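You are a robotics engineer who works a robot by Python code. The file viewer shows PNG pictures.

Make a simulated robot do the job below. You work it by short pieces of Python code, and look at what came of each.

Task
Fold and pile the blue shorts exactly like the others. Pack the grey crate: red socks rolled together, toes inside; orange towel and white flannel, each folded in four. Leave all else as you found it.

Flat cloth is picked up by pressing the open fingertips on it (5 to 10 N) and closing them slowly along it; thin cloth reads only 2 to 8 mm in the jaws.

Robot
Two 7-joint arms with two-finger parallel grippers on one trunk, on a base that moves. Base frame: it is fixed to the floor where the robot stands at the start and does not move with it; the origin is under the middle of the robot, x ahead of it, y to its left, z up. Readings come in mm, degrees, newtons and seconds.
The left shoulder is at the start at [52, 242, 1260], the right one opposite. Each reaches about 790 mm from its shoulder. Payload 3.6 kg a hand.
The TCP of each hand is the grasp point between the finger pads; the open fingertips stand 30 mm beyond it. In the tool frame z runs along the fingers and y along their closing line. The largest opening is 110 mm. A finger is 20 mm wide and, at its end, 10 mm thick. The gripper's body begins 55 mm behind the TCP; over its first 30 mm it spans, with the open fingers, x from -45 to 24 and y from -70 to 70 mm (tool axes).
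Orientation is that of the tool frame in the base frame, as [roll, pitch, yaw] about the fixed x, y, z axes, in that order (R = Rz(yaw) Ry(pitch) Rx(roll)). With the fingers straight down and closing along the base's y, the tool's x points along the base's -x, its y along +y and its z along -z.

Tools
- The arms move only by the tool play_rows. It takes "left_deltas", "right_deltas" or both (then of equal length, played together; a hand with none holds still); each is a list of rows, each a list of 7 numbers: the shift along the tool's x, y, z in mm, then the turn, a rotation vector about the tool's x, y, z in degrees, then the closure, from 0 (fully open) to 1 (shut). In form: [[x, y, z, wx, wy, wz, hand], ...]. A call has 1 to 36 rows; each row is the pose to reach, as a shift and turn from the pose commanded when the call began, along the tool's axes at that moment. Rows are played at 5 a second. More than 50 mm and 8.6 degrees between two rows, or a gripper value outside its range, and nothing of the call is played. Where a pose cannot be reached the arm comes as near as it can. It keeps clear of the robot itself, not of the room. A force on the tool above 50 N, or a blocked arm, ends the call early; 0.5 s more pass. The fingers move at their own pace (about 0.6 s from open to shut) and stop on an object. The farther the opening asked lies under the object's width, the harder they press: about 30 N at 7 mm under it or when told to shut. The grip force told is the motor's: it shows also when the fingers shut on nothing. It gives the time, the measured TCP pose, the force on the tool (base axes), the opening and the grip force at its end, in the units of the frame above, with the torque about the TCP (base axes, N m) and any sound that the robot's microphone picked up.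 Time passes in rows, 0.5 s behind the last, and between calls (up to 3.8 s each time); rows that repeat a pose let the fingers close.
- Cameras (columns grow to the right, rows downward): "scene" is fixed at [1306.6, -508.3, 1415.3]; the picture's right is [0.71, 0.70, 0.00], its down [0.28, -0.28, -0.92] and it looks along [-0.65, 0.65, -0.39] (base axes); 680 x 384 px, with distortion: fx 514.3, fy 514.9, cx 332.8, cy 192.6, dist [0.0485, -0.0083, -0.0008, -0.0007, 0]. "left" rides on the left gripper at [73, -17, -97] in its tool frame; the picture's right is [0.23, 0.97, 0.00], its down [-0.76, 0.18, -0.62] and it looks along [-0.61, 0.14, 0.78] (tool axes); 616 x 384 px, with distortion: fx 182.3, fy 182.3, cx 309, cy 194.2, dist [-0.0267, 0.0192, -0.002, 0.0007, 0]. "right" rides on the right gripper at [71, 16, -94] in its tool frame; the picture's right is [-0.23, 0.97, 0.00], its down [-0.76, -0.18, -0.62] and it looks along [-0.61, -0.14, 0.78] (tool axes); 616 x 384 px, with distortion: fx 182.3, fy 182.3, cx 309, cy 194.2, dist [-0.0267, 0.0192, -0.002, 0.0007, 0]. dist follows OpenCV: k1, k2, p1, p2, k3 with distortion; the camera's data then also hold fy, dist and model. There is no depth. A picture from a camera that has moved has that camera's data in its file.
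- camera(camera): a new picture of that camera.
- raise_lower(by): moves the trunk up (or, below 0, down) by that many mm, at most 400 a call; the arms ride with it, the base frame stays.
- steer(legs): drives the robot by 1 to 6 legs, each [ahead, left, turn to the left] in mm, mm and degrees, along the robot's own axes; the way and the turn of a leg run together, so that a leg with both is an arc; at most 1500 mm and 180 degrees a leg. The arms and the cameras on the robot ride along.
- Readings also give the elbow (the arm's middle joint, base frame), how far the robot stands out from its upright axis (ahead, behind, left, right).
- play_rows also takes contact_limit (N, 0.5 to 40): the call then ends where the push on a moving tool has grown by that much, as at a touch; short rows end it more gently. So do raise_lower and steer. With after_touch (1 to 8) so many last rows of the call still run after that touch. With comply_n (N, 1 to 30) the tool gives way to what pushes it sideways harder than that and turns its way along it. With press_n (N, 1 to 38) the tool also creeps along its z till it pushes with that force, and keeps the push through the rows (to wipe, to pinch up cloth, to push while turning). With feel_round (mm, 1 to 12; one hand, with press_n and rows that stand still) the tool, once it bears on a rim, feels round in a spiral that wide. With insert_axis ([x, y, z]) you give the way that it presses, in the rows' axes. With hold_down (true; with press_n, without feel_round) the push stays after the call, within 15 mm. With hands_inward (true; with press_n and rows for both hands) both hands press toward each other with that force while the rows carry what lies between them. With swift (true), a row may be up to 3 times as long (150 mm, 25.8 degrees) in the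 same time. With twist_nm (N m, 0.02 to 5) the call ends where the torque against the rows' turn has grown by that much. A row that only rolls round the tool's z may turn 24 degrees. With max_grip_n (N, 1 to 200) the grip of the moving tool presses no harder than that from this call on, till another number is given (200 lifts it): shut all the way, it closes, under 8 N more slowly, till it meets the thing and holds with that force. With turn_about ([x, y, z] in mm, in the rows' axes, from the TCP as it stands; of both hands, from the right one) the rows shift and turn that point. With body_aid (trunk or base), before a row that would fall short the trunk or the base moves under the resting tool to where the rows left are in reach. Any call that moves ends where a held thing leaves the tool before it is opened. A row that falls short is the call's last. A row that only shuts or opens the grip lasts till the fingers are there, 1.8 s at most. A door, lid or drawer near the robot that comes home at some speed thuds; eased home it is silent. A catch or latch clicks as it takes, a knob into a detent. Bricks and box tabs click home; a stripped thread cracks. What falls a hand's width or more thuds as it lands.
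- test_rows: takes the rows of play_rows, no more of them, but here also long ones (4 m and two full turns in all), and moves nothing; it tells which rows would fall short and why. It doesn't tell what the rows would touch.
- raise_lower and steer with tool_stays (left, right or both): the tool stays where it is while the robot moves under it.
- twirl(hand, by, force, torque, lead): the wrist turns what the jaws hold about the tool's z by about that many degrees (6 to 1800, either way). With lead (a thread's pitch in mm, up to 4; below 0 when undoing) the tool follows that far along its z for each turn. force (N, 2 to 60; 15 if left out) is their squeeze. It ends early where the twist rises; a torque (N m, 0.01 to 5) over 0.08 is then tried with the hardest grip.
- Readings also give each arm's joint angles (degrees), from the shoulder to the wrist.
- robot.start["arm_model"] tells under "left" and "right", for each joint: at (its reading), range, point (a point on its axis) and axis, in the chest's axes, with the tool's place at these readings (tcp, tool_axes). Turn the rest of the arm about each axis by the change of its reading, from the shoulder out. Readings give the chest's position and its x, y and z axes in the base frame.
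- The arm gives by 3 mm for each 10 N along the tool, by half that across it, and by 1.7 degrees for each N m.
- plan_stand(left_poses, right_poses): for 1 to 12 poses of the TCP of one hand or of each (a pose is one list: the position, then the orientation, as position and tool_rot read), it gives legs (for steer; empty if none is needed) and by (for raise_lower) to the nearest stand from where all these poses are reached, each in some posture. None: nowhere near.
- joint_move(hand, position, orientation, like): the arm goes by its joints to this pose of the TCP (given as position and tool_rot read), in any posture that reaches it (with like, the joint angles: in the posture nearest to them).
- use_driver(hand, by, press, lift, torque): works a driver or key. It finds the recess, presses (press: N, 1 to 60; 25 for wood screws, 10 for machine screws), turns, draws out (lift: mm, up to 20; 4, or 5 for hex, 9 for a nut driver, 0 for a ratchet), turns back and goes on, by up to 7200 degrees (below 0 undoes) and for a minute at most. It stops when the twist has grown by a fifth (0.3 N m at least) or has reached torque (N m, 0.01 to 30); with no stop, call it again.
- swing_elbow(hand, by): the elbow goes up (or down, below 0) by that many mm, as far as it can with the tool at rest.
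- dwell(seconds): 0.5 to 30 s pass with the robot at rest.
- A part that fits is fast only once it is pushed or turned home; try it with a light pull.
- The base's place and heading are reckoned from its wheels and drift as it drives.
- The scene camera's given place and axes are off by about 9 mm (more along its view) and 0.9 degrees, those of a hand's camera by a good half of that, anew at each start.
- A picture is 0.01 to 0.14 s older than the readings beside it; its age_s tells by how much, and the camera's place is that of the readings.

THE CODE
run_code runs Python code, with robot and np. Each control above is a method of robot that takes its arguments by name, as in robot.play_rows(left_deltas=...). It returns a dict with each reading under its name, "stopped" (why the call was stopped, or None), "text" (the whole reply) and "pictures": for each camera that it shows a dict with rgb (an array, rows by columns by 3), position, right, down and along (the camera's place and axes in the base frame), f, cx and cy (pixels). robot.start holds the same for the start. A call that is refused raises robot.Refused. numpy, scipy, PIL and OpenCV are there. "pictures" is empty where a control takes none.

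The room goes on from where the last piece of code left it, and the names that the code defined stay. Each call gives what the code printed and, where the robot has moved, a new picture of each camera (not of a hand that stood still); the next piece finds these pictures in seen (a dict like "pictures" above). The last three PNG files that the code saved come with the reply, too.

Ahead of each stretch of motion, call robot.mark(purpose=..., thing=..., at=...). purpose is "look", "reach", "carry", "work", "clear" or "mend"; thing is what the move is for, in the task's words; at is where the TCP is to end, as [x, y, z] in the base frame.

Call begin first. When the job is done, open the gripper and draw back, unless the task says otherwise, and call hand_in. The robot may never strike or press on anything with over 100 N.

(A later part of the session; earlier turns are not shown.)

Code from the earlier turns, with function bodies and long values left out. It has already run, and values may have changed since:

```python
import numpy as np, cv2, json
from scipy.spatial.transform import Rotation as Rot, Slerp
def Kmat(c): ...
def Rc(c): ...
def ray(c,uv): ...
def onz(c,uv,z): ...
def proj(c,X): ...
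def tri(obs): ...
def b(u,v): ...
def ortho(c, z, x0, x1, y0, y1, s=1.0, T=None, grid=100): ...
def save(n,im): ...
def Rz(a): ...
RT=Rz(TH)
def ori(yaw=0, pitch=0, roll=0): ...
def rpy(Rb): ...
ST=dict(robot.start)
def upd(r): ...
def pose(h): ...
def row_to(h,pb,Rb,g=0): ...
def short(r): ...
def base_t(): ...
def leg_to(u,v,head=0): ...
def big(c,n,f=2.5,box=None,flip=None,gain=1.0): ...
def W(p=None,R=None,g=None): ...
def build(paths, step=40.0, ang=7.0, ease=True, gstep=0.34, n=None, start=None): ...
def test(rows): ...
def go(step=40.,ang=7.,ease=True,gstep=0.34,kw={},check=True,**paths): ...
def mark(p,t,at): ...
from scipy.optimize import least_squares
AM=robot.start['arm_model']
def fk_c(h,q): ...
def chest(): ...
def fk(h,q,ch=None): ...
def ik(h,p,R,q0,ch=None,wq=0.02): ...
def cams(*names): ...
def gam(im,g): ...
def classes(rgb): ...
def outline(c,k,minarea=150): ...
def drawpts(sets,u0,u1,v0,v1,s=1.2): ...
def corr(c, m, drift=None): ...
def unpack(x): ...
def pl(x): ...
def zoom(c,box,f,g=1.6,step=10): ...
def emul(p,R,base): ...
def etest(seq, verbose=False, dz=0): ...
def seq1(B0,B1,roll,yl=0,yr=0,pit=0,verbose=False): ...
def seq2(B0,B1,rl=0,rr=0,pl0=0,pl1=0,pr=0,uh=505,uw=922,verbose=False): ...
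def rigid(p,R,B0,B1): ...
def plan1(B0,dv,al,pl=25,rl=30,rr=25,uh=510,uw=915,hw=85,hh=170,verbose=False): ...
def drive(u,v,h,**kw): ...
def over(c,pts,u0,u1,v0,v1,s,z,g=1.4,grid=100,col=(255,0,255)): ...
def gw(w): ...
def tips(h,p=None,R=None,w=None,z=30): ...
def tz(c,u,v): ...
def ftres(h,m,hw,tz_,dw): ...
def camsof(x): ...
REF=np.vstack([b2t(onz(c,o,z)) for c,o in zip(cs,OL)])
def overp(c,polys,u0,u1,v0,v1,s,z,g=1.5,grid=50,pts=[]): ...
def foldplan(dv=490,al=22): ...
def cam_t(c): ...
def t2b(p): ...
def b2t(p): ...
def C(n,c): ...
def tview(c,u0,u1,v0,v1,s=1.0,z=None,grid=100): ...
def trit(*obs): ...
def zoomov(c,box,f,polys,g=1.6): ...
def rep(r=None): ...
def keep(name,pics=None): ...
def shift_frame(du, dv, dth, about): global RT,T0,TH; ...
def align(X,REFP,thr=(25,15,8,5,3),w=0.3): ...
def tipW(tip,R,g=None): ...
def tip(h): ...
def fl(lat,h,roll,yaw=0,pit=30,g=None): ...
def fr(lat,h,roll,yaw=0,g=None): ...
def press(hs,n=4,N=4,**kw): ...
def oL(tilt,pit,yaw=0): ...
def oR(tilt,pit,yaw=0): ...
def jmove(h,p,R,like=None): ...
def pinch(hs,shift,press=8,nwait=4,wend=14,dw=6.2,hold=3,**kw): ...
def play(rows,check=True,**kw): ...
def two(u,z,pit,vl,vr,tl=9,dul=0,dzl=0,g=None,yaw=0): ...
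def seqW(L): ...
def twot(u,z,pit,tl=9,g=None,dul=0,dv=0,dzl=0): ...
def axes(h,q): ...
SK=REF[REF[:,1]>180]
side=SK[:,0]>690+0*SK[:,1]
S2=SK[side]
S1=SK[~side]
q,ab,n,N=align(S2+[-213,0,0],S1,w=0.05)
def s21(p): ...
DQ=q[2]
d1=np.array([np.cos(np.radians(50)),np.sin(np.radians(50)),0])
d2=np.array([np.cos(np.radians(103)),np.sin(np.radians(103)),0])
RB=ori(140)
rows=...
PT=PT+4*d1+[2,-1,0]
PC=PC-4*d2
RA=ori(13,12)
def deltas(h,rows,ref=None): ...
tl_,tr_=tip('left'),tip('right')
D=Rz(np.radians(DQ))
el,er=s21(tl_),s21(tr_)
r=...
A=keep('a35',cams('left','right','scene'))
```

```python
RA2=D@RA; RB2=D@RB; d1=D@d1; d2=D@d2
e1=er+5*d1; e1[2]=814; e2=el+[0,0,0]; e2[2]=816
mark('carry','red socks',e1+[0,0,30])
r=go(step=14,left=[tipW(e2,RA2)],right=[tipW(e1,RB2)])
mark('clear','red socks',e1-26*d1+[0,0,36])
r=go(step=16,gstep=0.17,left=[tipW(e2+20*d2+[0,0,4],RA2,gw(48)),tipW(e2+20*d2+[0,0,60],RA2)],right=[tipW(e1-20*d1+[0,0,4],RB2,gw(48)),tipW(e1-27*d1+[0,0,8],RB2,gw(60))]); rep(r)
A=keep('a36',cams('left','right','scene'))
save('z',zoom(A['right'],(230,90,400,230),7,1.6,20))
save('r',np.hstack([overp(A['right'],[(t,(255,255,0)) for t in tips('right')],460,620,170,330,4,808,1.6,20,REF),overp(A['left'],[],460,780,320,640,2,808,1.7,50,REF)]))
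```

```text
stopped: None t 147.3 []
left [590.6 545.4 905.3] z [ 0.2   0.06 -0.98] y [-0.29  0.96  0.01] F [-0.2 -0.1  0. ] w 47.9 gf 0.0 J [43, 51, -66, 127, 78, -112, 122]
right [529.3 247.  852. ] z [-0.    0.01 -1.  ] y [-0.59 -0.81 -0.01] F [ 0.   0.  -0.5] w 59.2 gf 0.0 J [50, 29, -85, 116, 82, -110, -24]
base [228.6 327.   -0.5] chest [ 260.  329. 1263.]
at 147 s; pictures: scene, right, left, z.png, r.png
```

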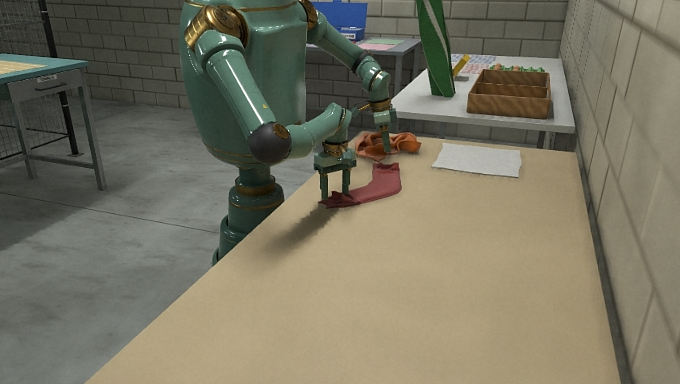

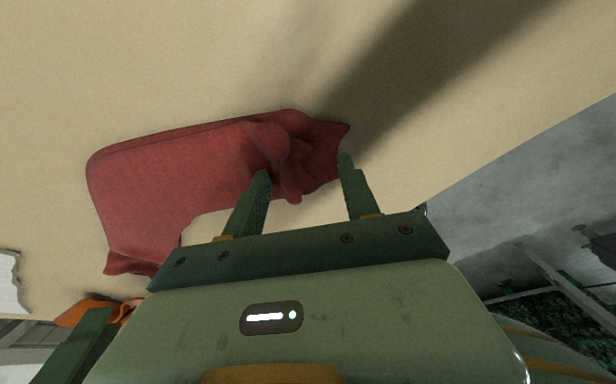

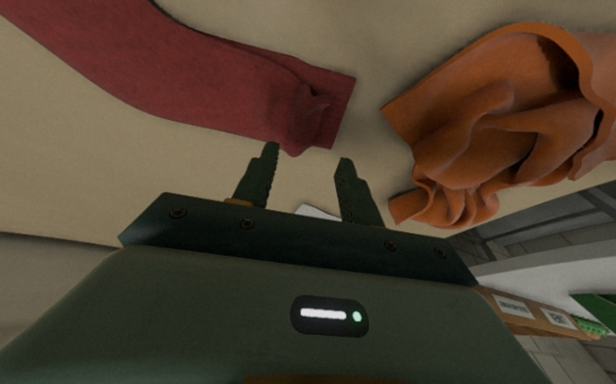

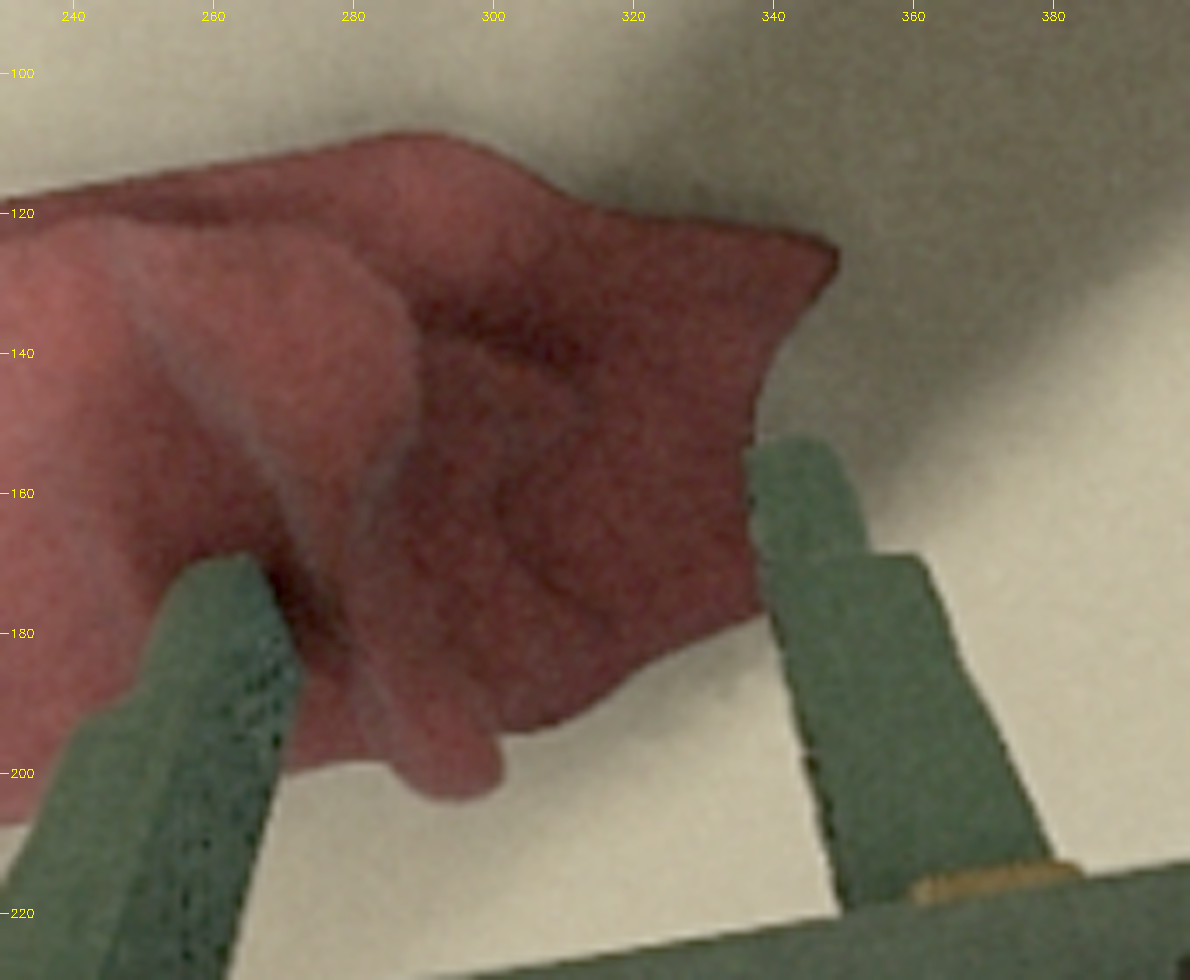

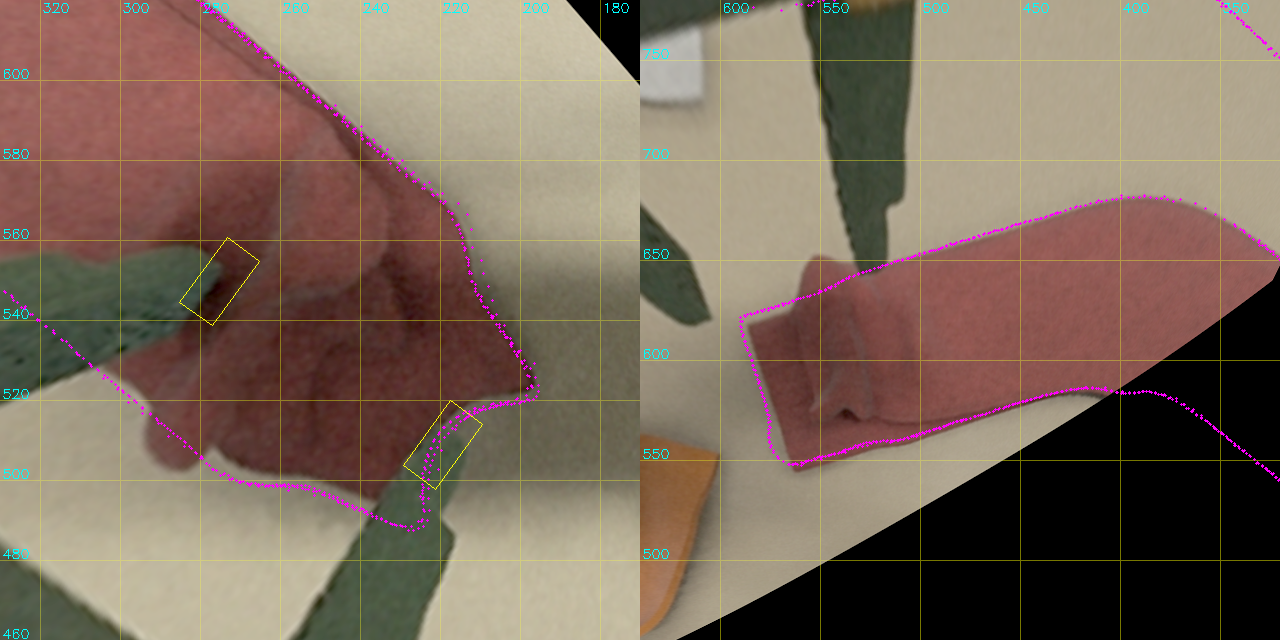

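```python
def straight(h,tcp,zdir,q0,ch=None):
    lo,hi=np.array(AM[h]['range']).T
    def f(x):
        p,R,_=fk(h,np.r_[x,0,0,0],ch); return np.r_[p-tcp,300*(R[:,2]-zdir)]
    s=least_squares(f,q0,bounds=(lo[:4],hi[:4])); return s.x,fk(h,np.r_[s.x,0,0,0],ch)
def hd(az,el): az,el=np.radians([az,el]); return np.array([np.cos(el)*np.cos(az),np.cos(el)*np.sin(az),np.sin(el)])
for tcp,az,el in (([630,360,1190],-65,5),([630,360,1100],-65,3),([630,360,1250],-65,3),([650,380,1190],-60,10),([640,330,1190],-65,15),([600,380,1170],-70,0)):
    q4,(p,R,pts)=straight('left',np.array(tcp,float),hd(az,el),[60,50,-80,110])
    # total of J5+J7 at which the closing axis is level
    S=np.arange(150,336,1.); yz=[fk('left',np.r_[q4,s/2,0,s/2])[1][:,:2][2] for s in S]; k=np.argmin([abs(a[1]) for a in yz])
    print(tcp,q4.round(0),p.round(0),R[:,2].round(2),'elbow',pts[3].round(),'sum',S[k],'x up',round(yz[k][0],2))
```

```text
[630, 360, 1190] [ 54.  55. -65. 130.] [ 639.  373. 1183.] [ 0.35 -0.93  0.12] elbow [ 444.  808. 1138.] sum 246.0 x up 0.99
[630, 360, 1100] [ 38.  50. -62. 126.] [ 632.  363. 1097.] [ 0.41 -0.91  0.07] elbow [ 416.  791. 1084.] sum 232.0 x up 1.0
[630, 360, 1250] [ 80.  59. -78. 131.] [ 644.  379. 1247.] [ 0.32 -0.94  0.07] elbow [ 463.  822. 1219.] sum 263.0 x up 1.0
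[650, 380, 1190] [ 40.  51. -52. 128.] [ 656.  390. 1183.] [ 0.44 -0.87  0.2 ] elbow [ 421.  799. 1099.] sum 240.0 x up 0.98
[640, 330, 1190] [ 40.  40. -54. 125.] [ 645.  335. 1184.] [ 0.37 -0.88  0.28] elbow [ 443.  753. 1065.] sum 234.0 x up 0.96
[600, 380, 1170] [ 61.  62. -74. 136.] [ 604.  387. 1168.] [ 0.31 -0.95  0.01] elbow [ 428.  832. 1173.] sum 249.0 x up 1.0
at 147 s; pictures: none, as the robot has not moved
```

```python
nn=np.array([d1[1],-d1[0],0]); p=tip('right')+10*d1+11*nn; p[2]=813
mark('reach','red socks',p+[0,0,26])
r=go(step=12,right=[tipW(p+[0,0,6],RB2),tipW(p,RB2)])
A=keep('a37',cams('right'))
mark('work','red socks',p+20*d1+[0,0,25])
r=pinch(['right'],dict(right=20*d1),press=9,nwait=4,wend=17); rep(r)
B=keep('a38',cams('right'))
save('z',np.hstack([zoom(A['right'],(220,90,380,240),4.7,1.6,20),zoom(B['right'],(220,90,380,240),4.7,1.6,20)]))
```

```text
stopped: None t 155.8 []
left [590.4 545.6 905.3] z [ 0.2   0.06 -0.98] y [-0.29  0.96  0.01] F [-0.  -0.1  0.4] w 47.9 gf 0.0 J [43, 51, -66, 127, 78, -112, 122]
right [555.1 265.6 837.1] z [ 0. -0. -1.] y [-0.58 -0.81 -0.  ] F [-0.7  0.3  9.2] w 7.4 gf 5.8 J [50, 24, -85, 107, 81, -108, -29]
base [228.6 327.   -0.5] chest [ 259.  329. 1263.]
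at 156 s; pictures: scene, right, z.png
```

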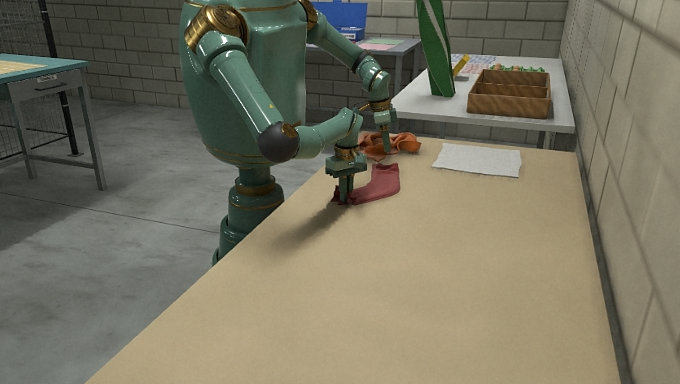

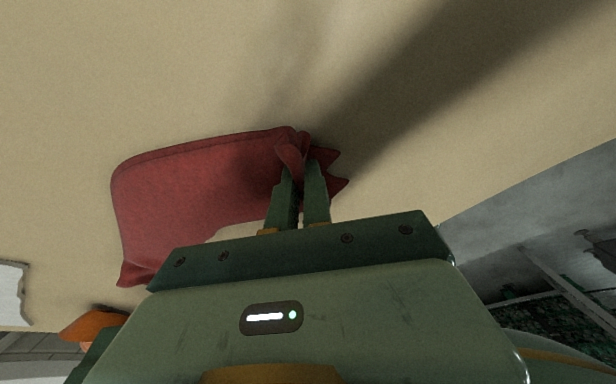

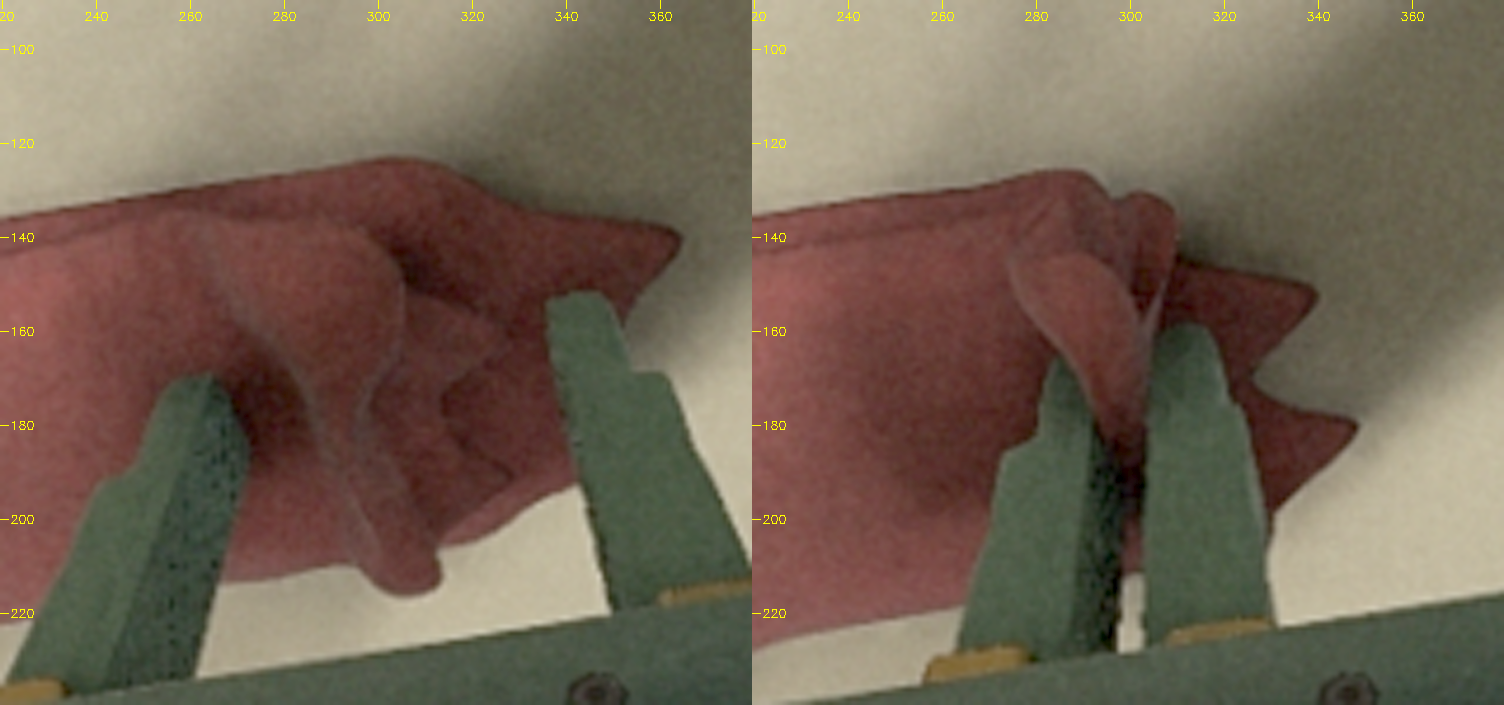

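```python
q4,(p,R,pts)=straight('left',np.array([650,385,1185.]),hd(-62,7),[50,55,-60,130])
S=np.arange(200,300,0.5); k=np.argmin([abs(fk('left',np.r_[q4,s/2,0,s/2])[1][2,1]) for s in S]); S0_=S[k]
QA=np.r_[q4,100,0,S0_-100]; pA,RA_,ptsA=fk('left',QA); u_,s_,vt_=np.linalg.svd(RA_); RA_=u_@vt_
print(QA.round(1),pA.round(),RA_.round(2))
qn=np.array(ST['left_joint angles'])
for f in np.linspace(0,1,6): print(fk('left',qn+(QA-qn)*f)[0].round())
mark('reach','red socks',pA)
r=jmove('left',pA,RA_,QA); rep(r); print(ST['text'].split('left joints allow')[-1][:60])
```

```text
[ 46.8  55.1 -57.6 128.7 100.    0.  144. ] [ 655.  393. 1180.] [[-0.06 -0.9   0.42]
 [ 0.13 -0.43 -0.89]
 [ 0.99 -0.    0.14]]
[590. 546. 906.]
[580. 483. 923.]
[581. 428. 967.]
[ 596.  390. 1032.]
[ 622.  377. 1107.]
[ 655.  393. 1180.]
stopped: None t 158.6 []
left [ 655.   393.4 1179.5] z [ 0.43 -0.89  0.14] y [-0.9  -0.43 -0.  ] F [ 0.  -0.1 -0.1] w 47.9 gf 0.0 J [49, 56, -60, 129, 103, 2, 141]
right [555.1 265.6 837.1] z [ 0. -0. -1.] y [-0.58 -0.81 -0.  ] F [-0.5  0.5  9.5] w 7.4 gf 6.0 J [50, 24, -85, 107, 81, -108, -29]
base [228.6 327.   -0.5] chest [ 259.  329. 1263.]
t: 158.6
left_position: [428.0, 642.5, 1179.5]
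left_tool_rot
at 159 s; pictures: scene, left
```

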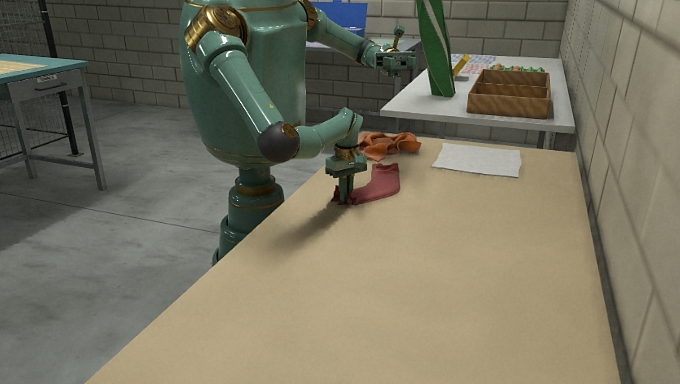

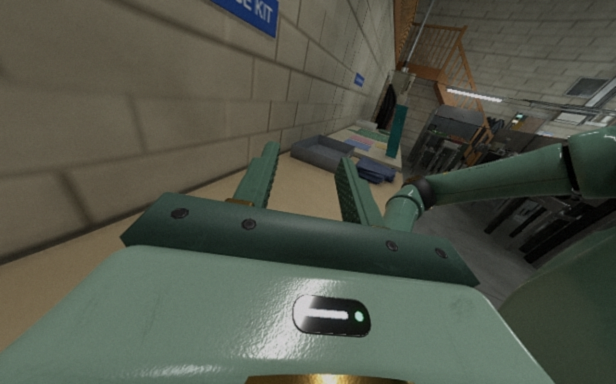

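```python
import inspect
pics=cams('left','right','scene'); L=keep('ctxN0',pics)
rep()
save('a.png',zoom(L['scene'],(0,40,400,300),3))
save('b.png',zoom(L['left'],(0,0,616,384),2))
save('c.png',zoom(L['right'],(0,0,616,384),2))
```

```text
left [ 655.   393.4 1179.5] z [ 0.43 -0.89  0.14] y [-0.9  -0.43 -0.  ] F [ 0.  -0.1 -0.1] w 47.9 gf 0.0 J [49, 56, -60, 129, 103, 2, 141]
right [555.1 265.6 837.1] z [ 0. -0. -1.] y [-0.58 -0.81 -0.  ] F [-0.5  0.5  9.5] w 7.4 gf 6.0 J [50, 24, -85, 107, 81, -108, -29]
base [228.6 327.   -0.5] chest [ 259.  329. 1263.]
at 159 s; pictures: a.png.png, b.png.png, c.png.png
```

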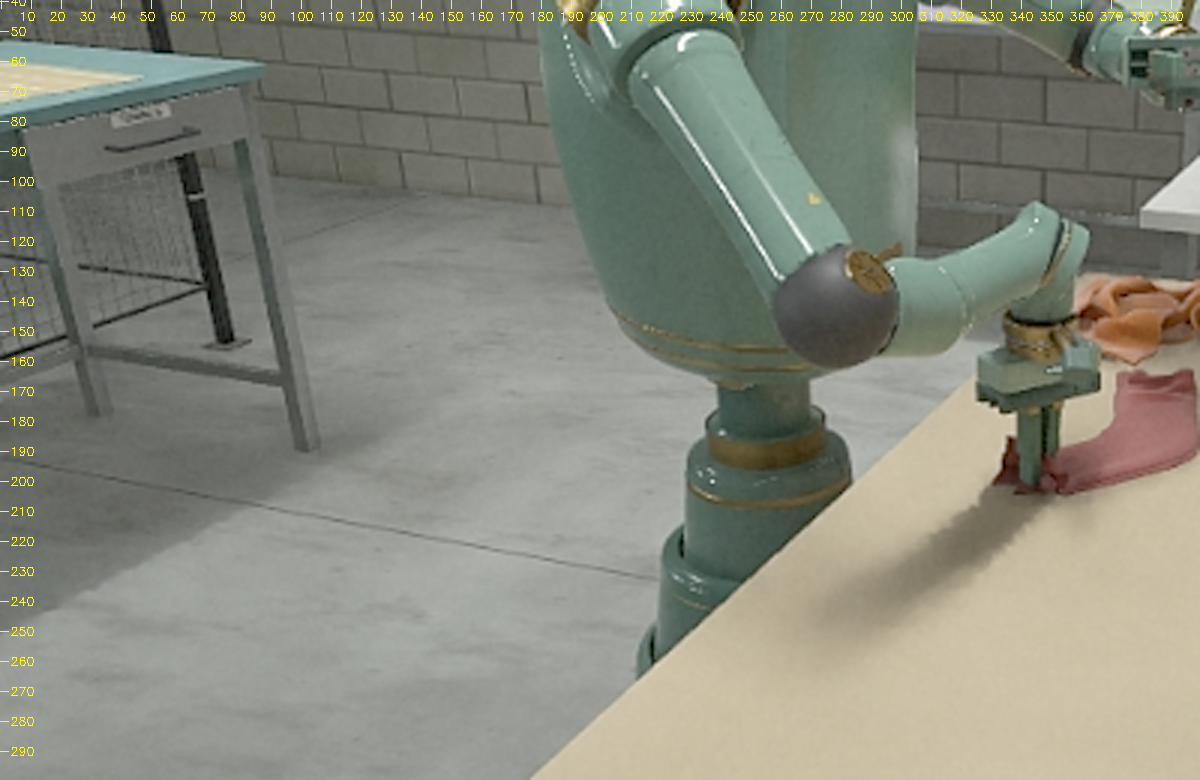

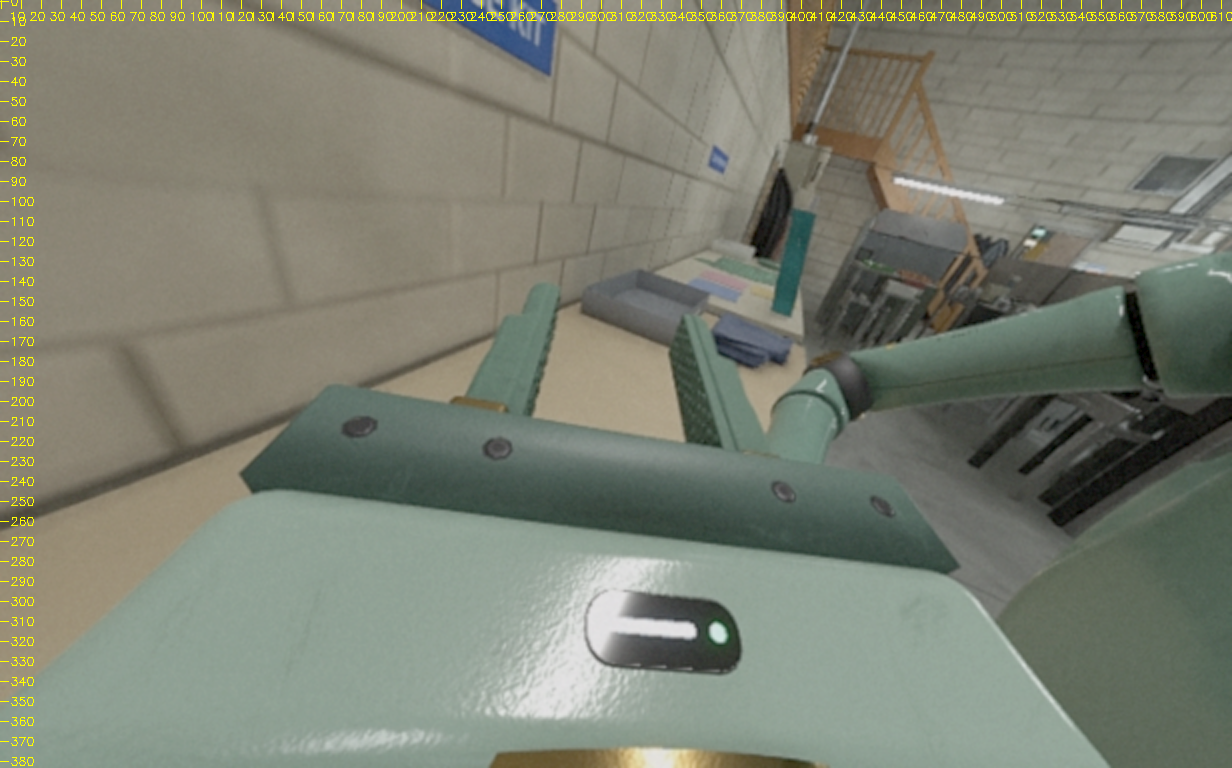

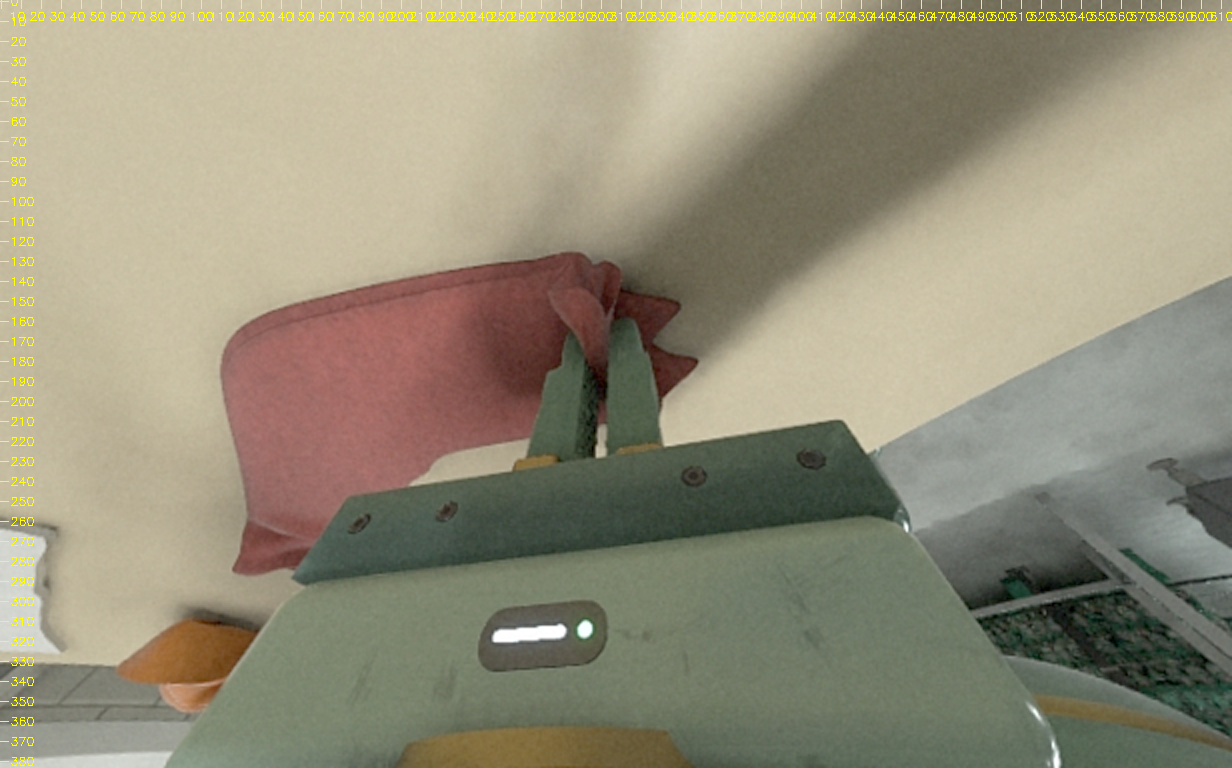

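```python
pAa,RAa=pose('left'); zA=RAa[:,2]; ah=np.r_[zA[:2]/np.linalg.norm(zA[:2]),0]
yawB=np.degrees(np.arctan2(-ah[1],-ah[0])); print(yawB)
RB3=ori(yawB)
tipA=pAa+30*zA
pB_in=tipA+14*ah+[0,0,-13+30]; pB_pre=pB_in+62*ah
print(pB_in,pB_pre)
rows=build({'right':[W([568,270,900],ori(140)),W([640,248,1040],ori(126)),W(pB_pre+[-8,-10,-25],RB3),W(pB_pre,RB3)]},step=32)
print(len(rows['right']),test(rows))
rows2=build({'right':[W([568,270,900],ori(140)),W([640,248,1040],ori(126)),W(pB_pre+[-8,-10,-25],RB3),W(pB_pre,RB3),W(pB_in,RB3)]},step=32)
print(test(rows2))
```

```text
115.5979341421964
[ 673.92006973  354.01716791 1200.77884194] [ 700.70737012  298.1025854  1200.77884194]
14 every row is in reach
every row is in reach
at 159 s; pictures: scene
```

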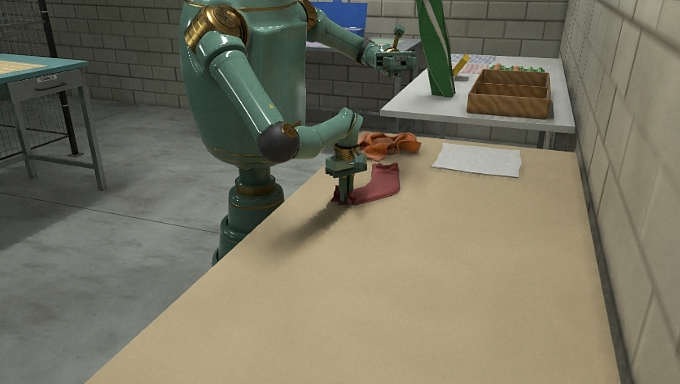

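```python
mark('carry','red socks',pB_pre)
r=play(rows); rep(r)
pics=cams('left','right','scene'); L=keep('sockLift',pics)
save('a',zoom(L['scene'],(300,0,500,200),4))
save('b',zoom(L['left'],(200,60,420,260),4))
save('c',zoom(L['right'],(200,60,420,260),4))
```

```text
stopped: None t 161.7 []
left [ 655.2  392.8 1179.9] z [ 0.43 -0.89  0.14] y [-0.9  -0.43 -0.  ] F [-0.1 -0.4  0.4] w 47.9 gf 0.1 J [48, 56, -60, 129, 103, 2, 141]
right [ 702.2  297.9 1201.4] z [-0. -0. -1.] y [-0.9  -0.43  0.  ] F [-0.2  0.3 -0.4] w 7.2 gf 5.1 J [105, 13, -80, 82, 145, -130, 2]
base [228.5 327.1  -0.5] chest [ 260.  329. 1264.]
at 162 s; pictures: scene, right, a.png, b.png, c.png
```

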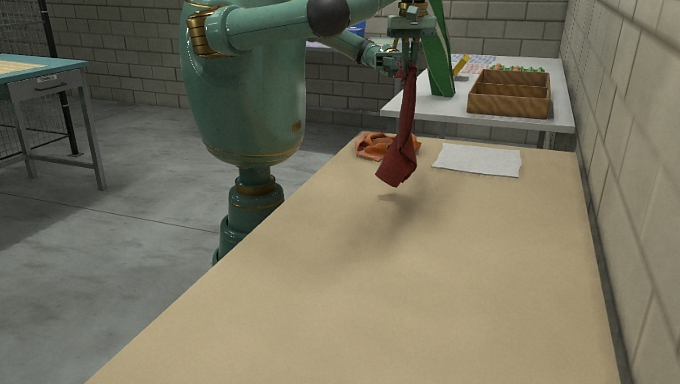

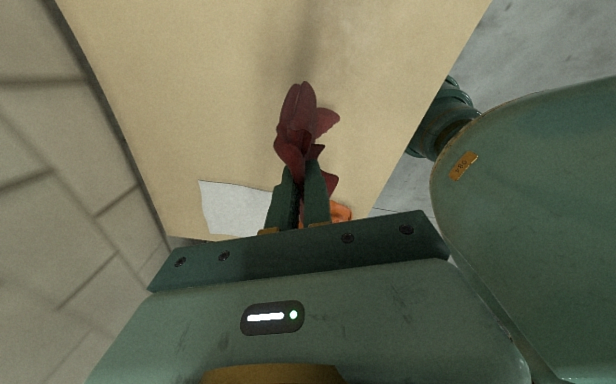

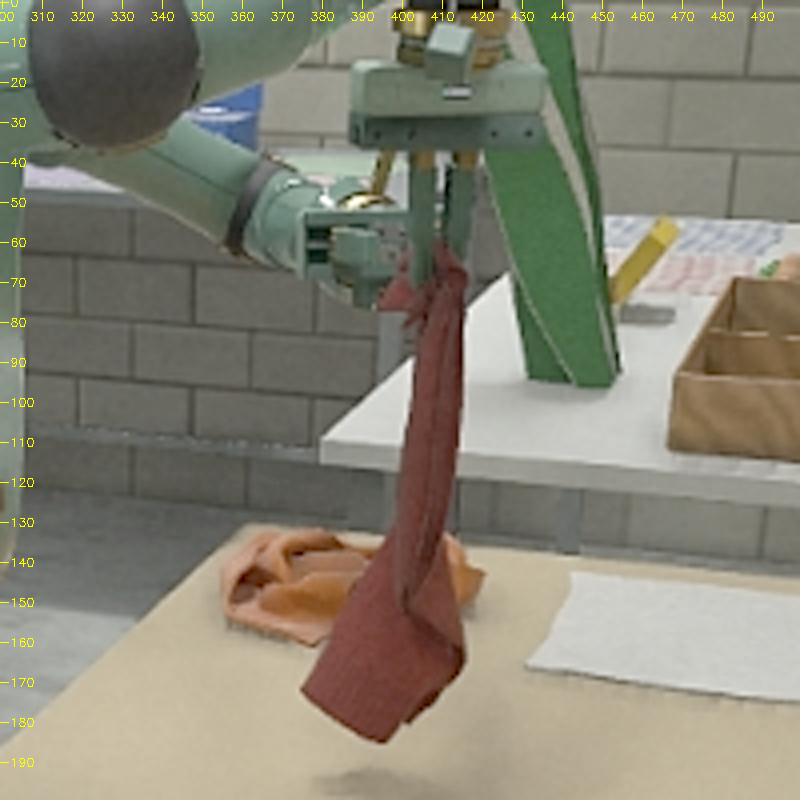

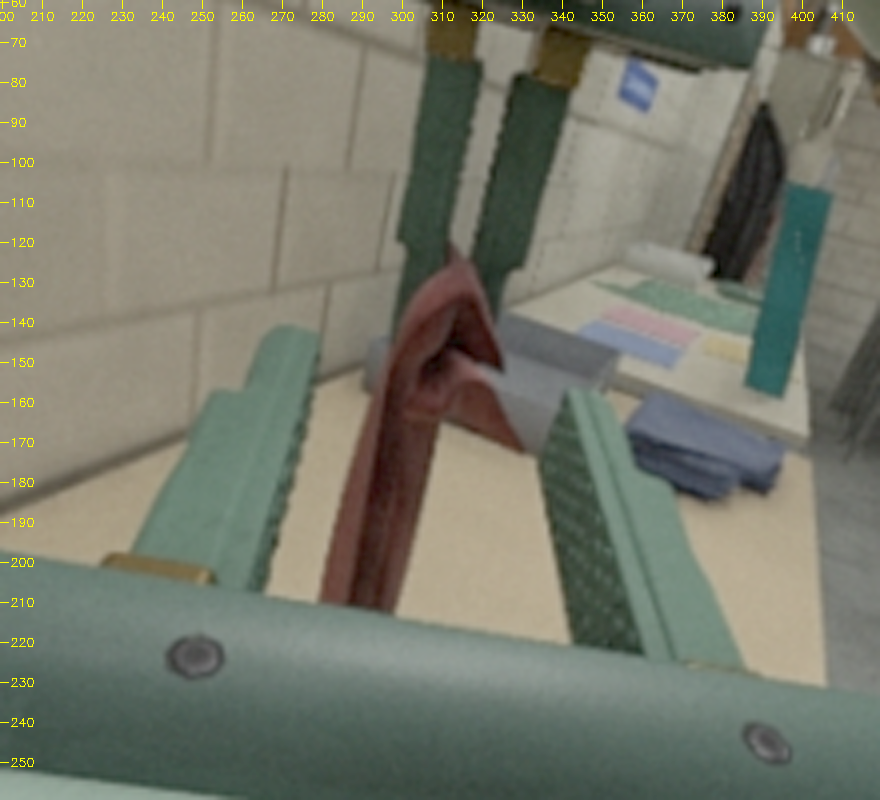

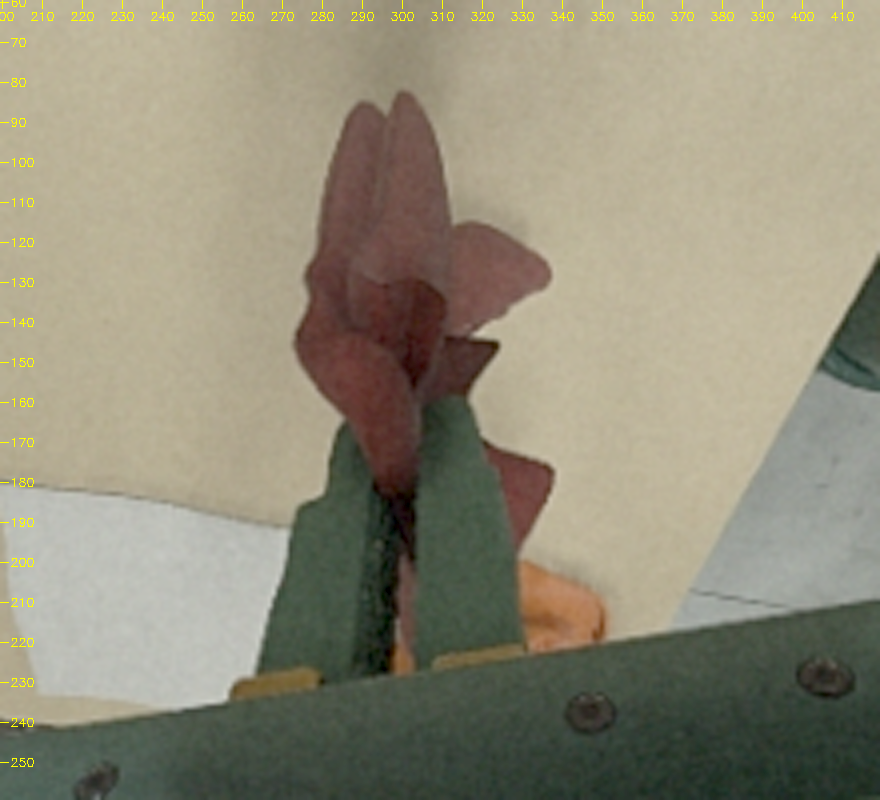

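```python
pAa,RAa=pose('left'); pBb,RBb=pose('right')
cl=L['left']; cr=L['right']; cs=L['scene']
def ray(c,px):
    a=onz(c,px,0.)[:3] if False else None
print(type(cl),[k for k in cl.keys()] if isinstance(cl,dict) else dir(cl))
print(np.array(tips('right')).round(1), np.array(proj(cl,np.array(tips('right')))).round(1))
print(np.array(proj(cl,np.array(tips('left')))).round(1))
print(np.array(proj(cs,np.array(tips('right')))).round(1))
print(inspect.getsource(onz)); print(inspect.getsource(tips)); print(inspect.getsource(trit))
```

```text
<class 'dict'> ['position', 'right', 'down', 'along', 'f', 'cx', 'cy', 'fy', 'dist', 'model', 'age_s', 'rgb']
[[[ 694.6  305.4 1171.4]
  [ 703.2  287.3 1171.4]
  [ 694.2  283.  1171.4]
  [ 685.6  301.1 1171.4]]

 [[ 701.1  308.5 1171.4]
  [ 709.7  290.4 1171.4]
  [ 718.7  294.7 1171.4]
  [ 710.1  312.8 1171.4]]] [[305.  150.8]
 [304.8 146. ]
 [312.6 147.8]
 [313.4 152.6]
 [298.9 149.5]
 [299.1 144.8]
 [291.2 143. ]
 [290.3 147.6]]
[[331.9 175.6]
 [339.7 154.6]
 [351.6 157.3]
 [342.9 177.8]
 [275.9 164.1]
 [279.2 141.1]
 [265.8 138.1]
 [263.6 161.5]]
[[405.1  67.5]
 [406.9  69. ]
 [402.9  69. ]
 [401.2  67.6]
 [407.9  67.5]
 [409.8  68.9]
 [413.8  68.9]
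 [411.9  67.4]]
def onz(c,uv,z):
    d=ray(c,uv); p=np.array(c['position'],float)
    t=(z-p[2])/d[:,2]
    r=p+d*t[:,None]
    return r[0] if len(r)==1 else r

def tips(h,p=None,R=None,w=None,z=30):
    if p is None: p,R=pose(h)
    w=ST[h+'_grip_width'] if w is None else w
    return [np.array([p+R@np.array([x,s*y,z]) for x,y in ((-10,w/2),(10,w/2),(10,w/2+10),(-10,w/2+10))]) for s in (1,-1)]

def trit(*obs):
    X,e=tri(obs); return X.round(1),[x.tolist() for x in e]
at 162 s; pictures: none, as the robot has not moved
```

```python
import linecache
found=[]
for k,v in linecache.cache.items():
    try:
        src=''.join(v[2])
    except Exception: continue
    if 'def ray(' in src: 
        i=src.index('def ray('); found.append((k,src[i:i+600]))
for k,s in found: print(k,'\n',s,'\n-----')
```

```text
code2 
 def ray(c,uv):
    uv=np.array(uv,float).reshape(-1,1,2)
    n=cv2.undistortPointsIter(uv,Kmat(c),np.array(c['dist'],float),None,None,(cv2.TERM_CRITERIA_COUNT|cv2.TERM_CRITERIA_EPS,100,1e-9)).reshape(-1,2)
    d=np.c_[n,np.ones(len(n))]@Rc(c)
    return d/np.linalg.norm(d,axis=1,keepdims=True)
    x=q[:,0]/zz; y=q[:,1] 
-----
code96 
 def ray(c,px):
    a=onz(c,px,0.)[:3] if False else None
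print(type(cl),[k for k in cl.keys()] if isinstance(cl,dict) else dir(cl))
print(np.array(tips('right')).round(1), np.array(proj(cl,np.array(tips('right')))).round(1))
print(np.array(proj(cl,np.array(tips('left')))).round(1))
print(np.array(proj(cs,np.array(tips('right')))).round(1))
print(inspect.getsource(onz)); print(inspect.getsource(tips)); print(inspect.getsource(trit))
 
-----
code97 
 def ray(' in src: 
        i=src.index('def ray('); found.append((k,src[i:i+600]))
for k,s in found: print(k,'\n',s,'\n-----')
print(inspect.getsource(proj)); print(inspect.getsource(tri))
 
-----
at 162 s; pictures: none, as the robot has not moved
```

```python
def ray(c,uv):
    uv=np.array(uv,float).reshape(-1,1,2)
    n=cv2.undistortPointsIter(uv,Kmat(c),np.array(c['dist'],float),None,None,(cv2.TERM_CRITERIA_COUNT|cv2.TERM_CRITERIA_EPS,100,1e-9)).reshape(-1,2)
    d=np.c_[n,np.ones(len(n))]@Rc(c)
    return d/np.linalg.norm(d,axis=1,keepdims=True)
def onplane(c,uv,p0,n):
    d=ray(c,uv); p=np.array(c['position'],float); t=((p0-p)@n)/(d@n); return p+d*t[:,None]
tB=tip('right'); yB=RBb[:,1]
def loc(X): X=np.atleast_2d(X)-tB; return np.c_[X@ah,X@yB,X[:,2]].round(1)
pts=[(313,131),(325,152),(297,155),(312,148),(331,173),(303,162),(289,210),(313,121)]
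for off in (-10,-35,-45,-55):
    print(off,loc(onplane(cl,pts,tB+off*ah,ah)).tolist())
# fingers of B seen in left cam: inner edges of fingers
print(loc(onplane(cl,[(316,100),(321,100),(311,120),(318,120),(299,120),(330,127)],tB-10*ah,ah)))
# right cam: heel side
print(loc(onplane(cr,[(300,82),(291,85),(303,130),(337,127),(324,146),(338,178),(274,145)],tB,np.array([0,0,1.]))))
print(trit((cl,(331,173)),(cs,(394,77))))
print(loc(trit((cl,(331,173)),(cs,(394,77)))[0]))
save('a',zoom(cs,(380,40,440,100),14))
save('b',zoom(cl,(270,100,360,200),9,2.0))
```

```text
-10 [[-10.0, 7.3, 23.4], [-10.0, 26.5, 3.7], [-10.0, -4.4, -6.9], [-10.0, 10.7, 4.9], [-10.0, 41.0, -20.2], [-10.0, 4.2, -13.7], [-10.0, 0.0, -85.6], [-10.0, 4.9, 33.4]]
-35 [[-35.0, 4.9, 27.9], [-35.0, 21.7, 10.5], [-35.0, -5.5, 1.2], [-35.0, 7.8, 11.6], [-35.0, 34.4, -10.5], [-35.0, 2.1, -4.8], [-35.0, -1.6, -68.0], [-35.0, 2.7, 36.6]]
-45 [[-45.0, 3.9, 29.7], [-45.0, 19.8, 13.3], [-45.0, -5.9, 4.5], [-45.0, 6.7, 14.3], [-45.0, 31.8, -6.6], [-45.0, 1.3, -1.2], [-45.0, -2.2, -60.9], [-45.0, 1.8, 37.9]]
-55 [[-55.0, 2.9, 31.4], [-55.0, 17.9, 16.0], [-55.0, -6.3, 7.7], [-55.0, 5.5, 17.0], [-55.0, 29.2, -2.7], [-55.0, 0.4, 2.4], [-55.0, -2.8, -53.8], [-55.0, 1.0, 39.3]]
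[[-10.    3.1  53.5]
 [-10.    8.   54.7]
 [-10.    2.6  33.9]
 [-10.    9.8  35.6]
 [-10.   -9.9  31. ]
 [-10.   24.4  31.6]]
[[ 64.5  14.3   0. ]
 [ 64.2   8.3   0. ]
 [ 34.7   8.7   0. ]
 [ 31.2  33.1   0. ]
 [ 19.1  21.4   0. ]
 [-12.6  28.    0. ]
 [ 28.7 -16.    0. ]]
(array([ 666.4,  288.1, 1149.9]), [[-4.1, -0.9], [-2.1, -0.2]])
[[ -6.6  36.5 -21.5]]
at 162 s; pictures: a.png, b.png
```

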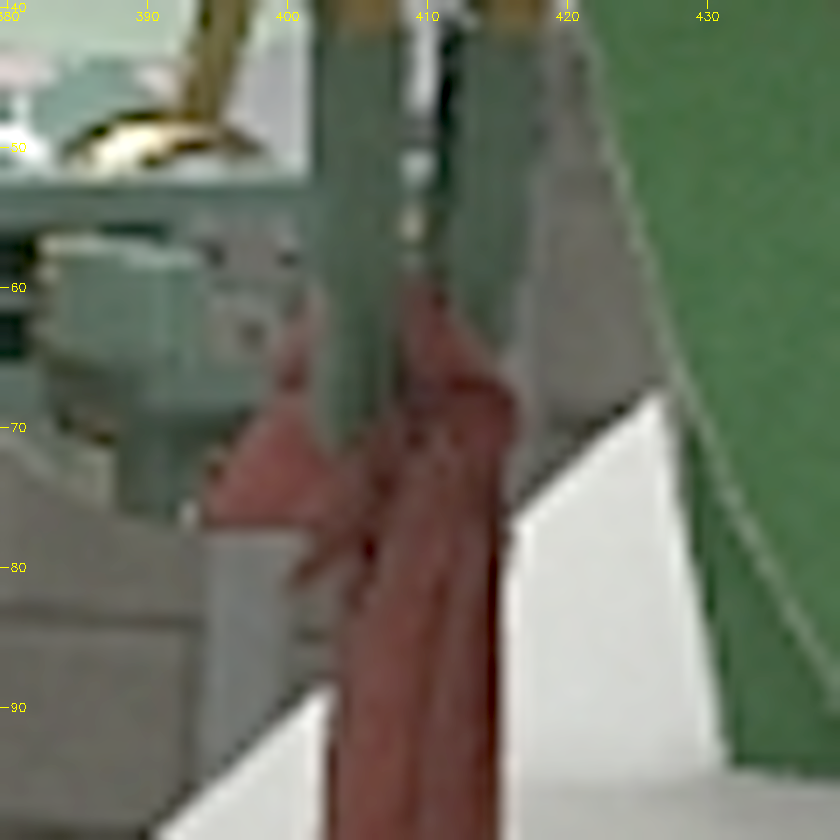

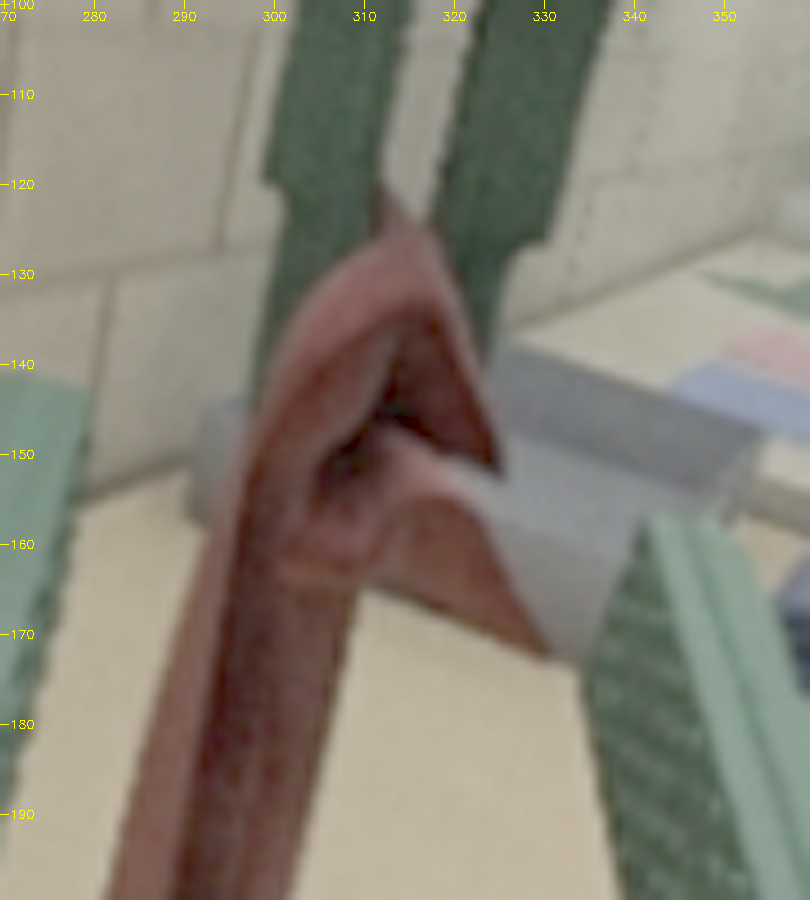

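```python
tipA=tip('left')
pB_in=tipA+14.5*ah-4*yB+np.array([0,0,-5+30.])
pBm=pB_in+35*ah
mark('carry','red socks',pB_in)
r=go(step=25,gstep=0.15,right=[W(pBm,RB3),W(pB_in,RB3)],left=[W(g=gw(72)),W(g=gw(72))],kw=dict(contact_limit=6)); rep(r)
pics=cams('left','right','scene'); L=keep('sockIn',pics)
save('a',zoom(L['scene'],(360,20,440,120),8))
save('b',zoom(L['left'],(220,80,400,260),5,2.0))
save('c',zoom(L['right'],(200,60,420,260),4))
```

```text
stopped: None t 165.3 []
left [ 655.2  392.5 1179.6] z [ 0.43 -0.89  0.14] y [-0.9  -0.43  0.  ] F [0.4 0.1 0.1] w 71.8 gf 0.1 J [49, 56, -60, 129, 103, 2, 141]
right [ 678.2  355.6 1208.9] z [-0. -0. -1.] y [-0.9  -0.43  0.  ] F [-0.   0.1 -0.3] w 7.2 gf 5.6 J [108, 4, -81, 78, 146, -127, 6]
base [228.6 327.   -0.5] chest [ 260.  329. 1264.]
at 166 s; pictures: scene, right, left, a.png, b.png, c.png
```

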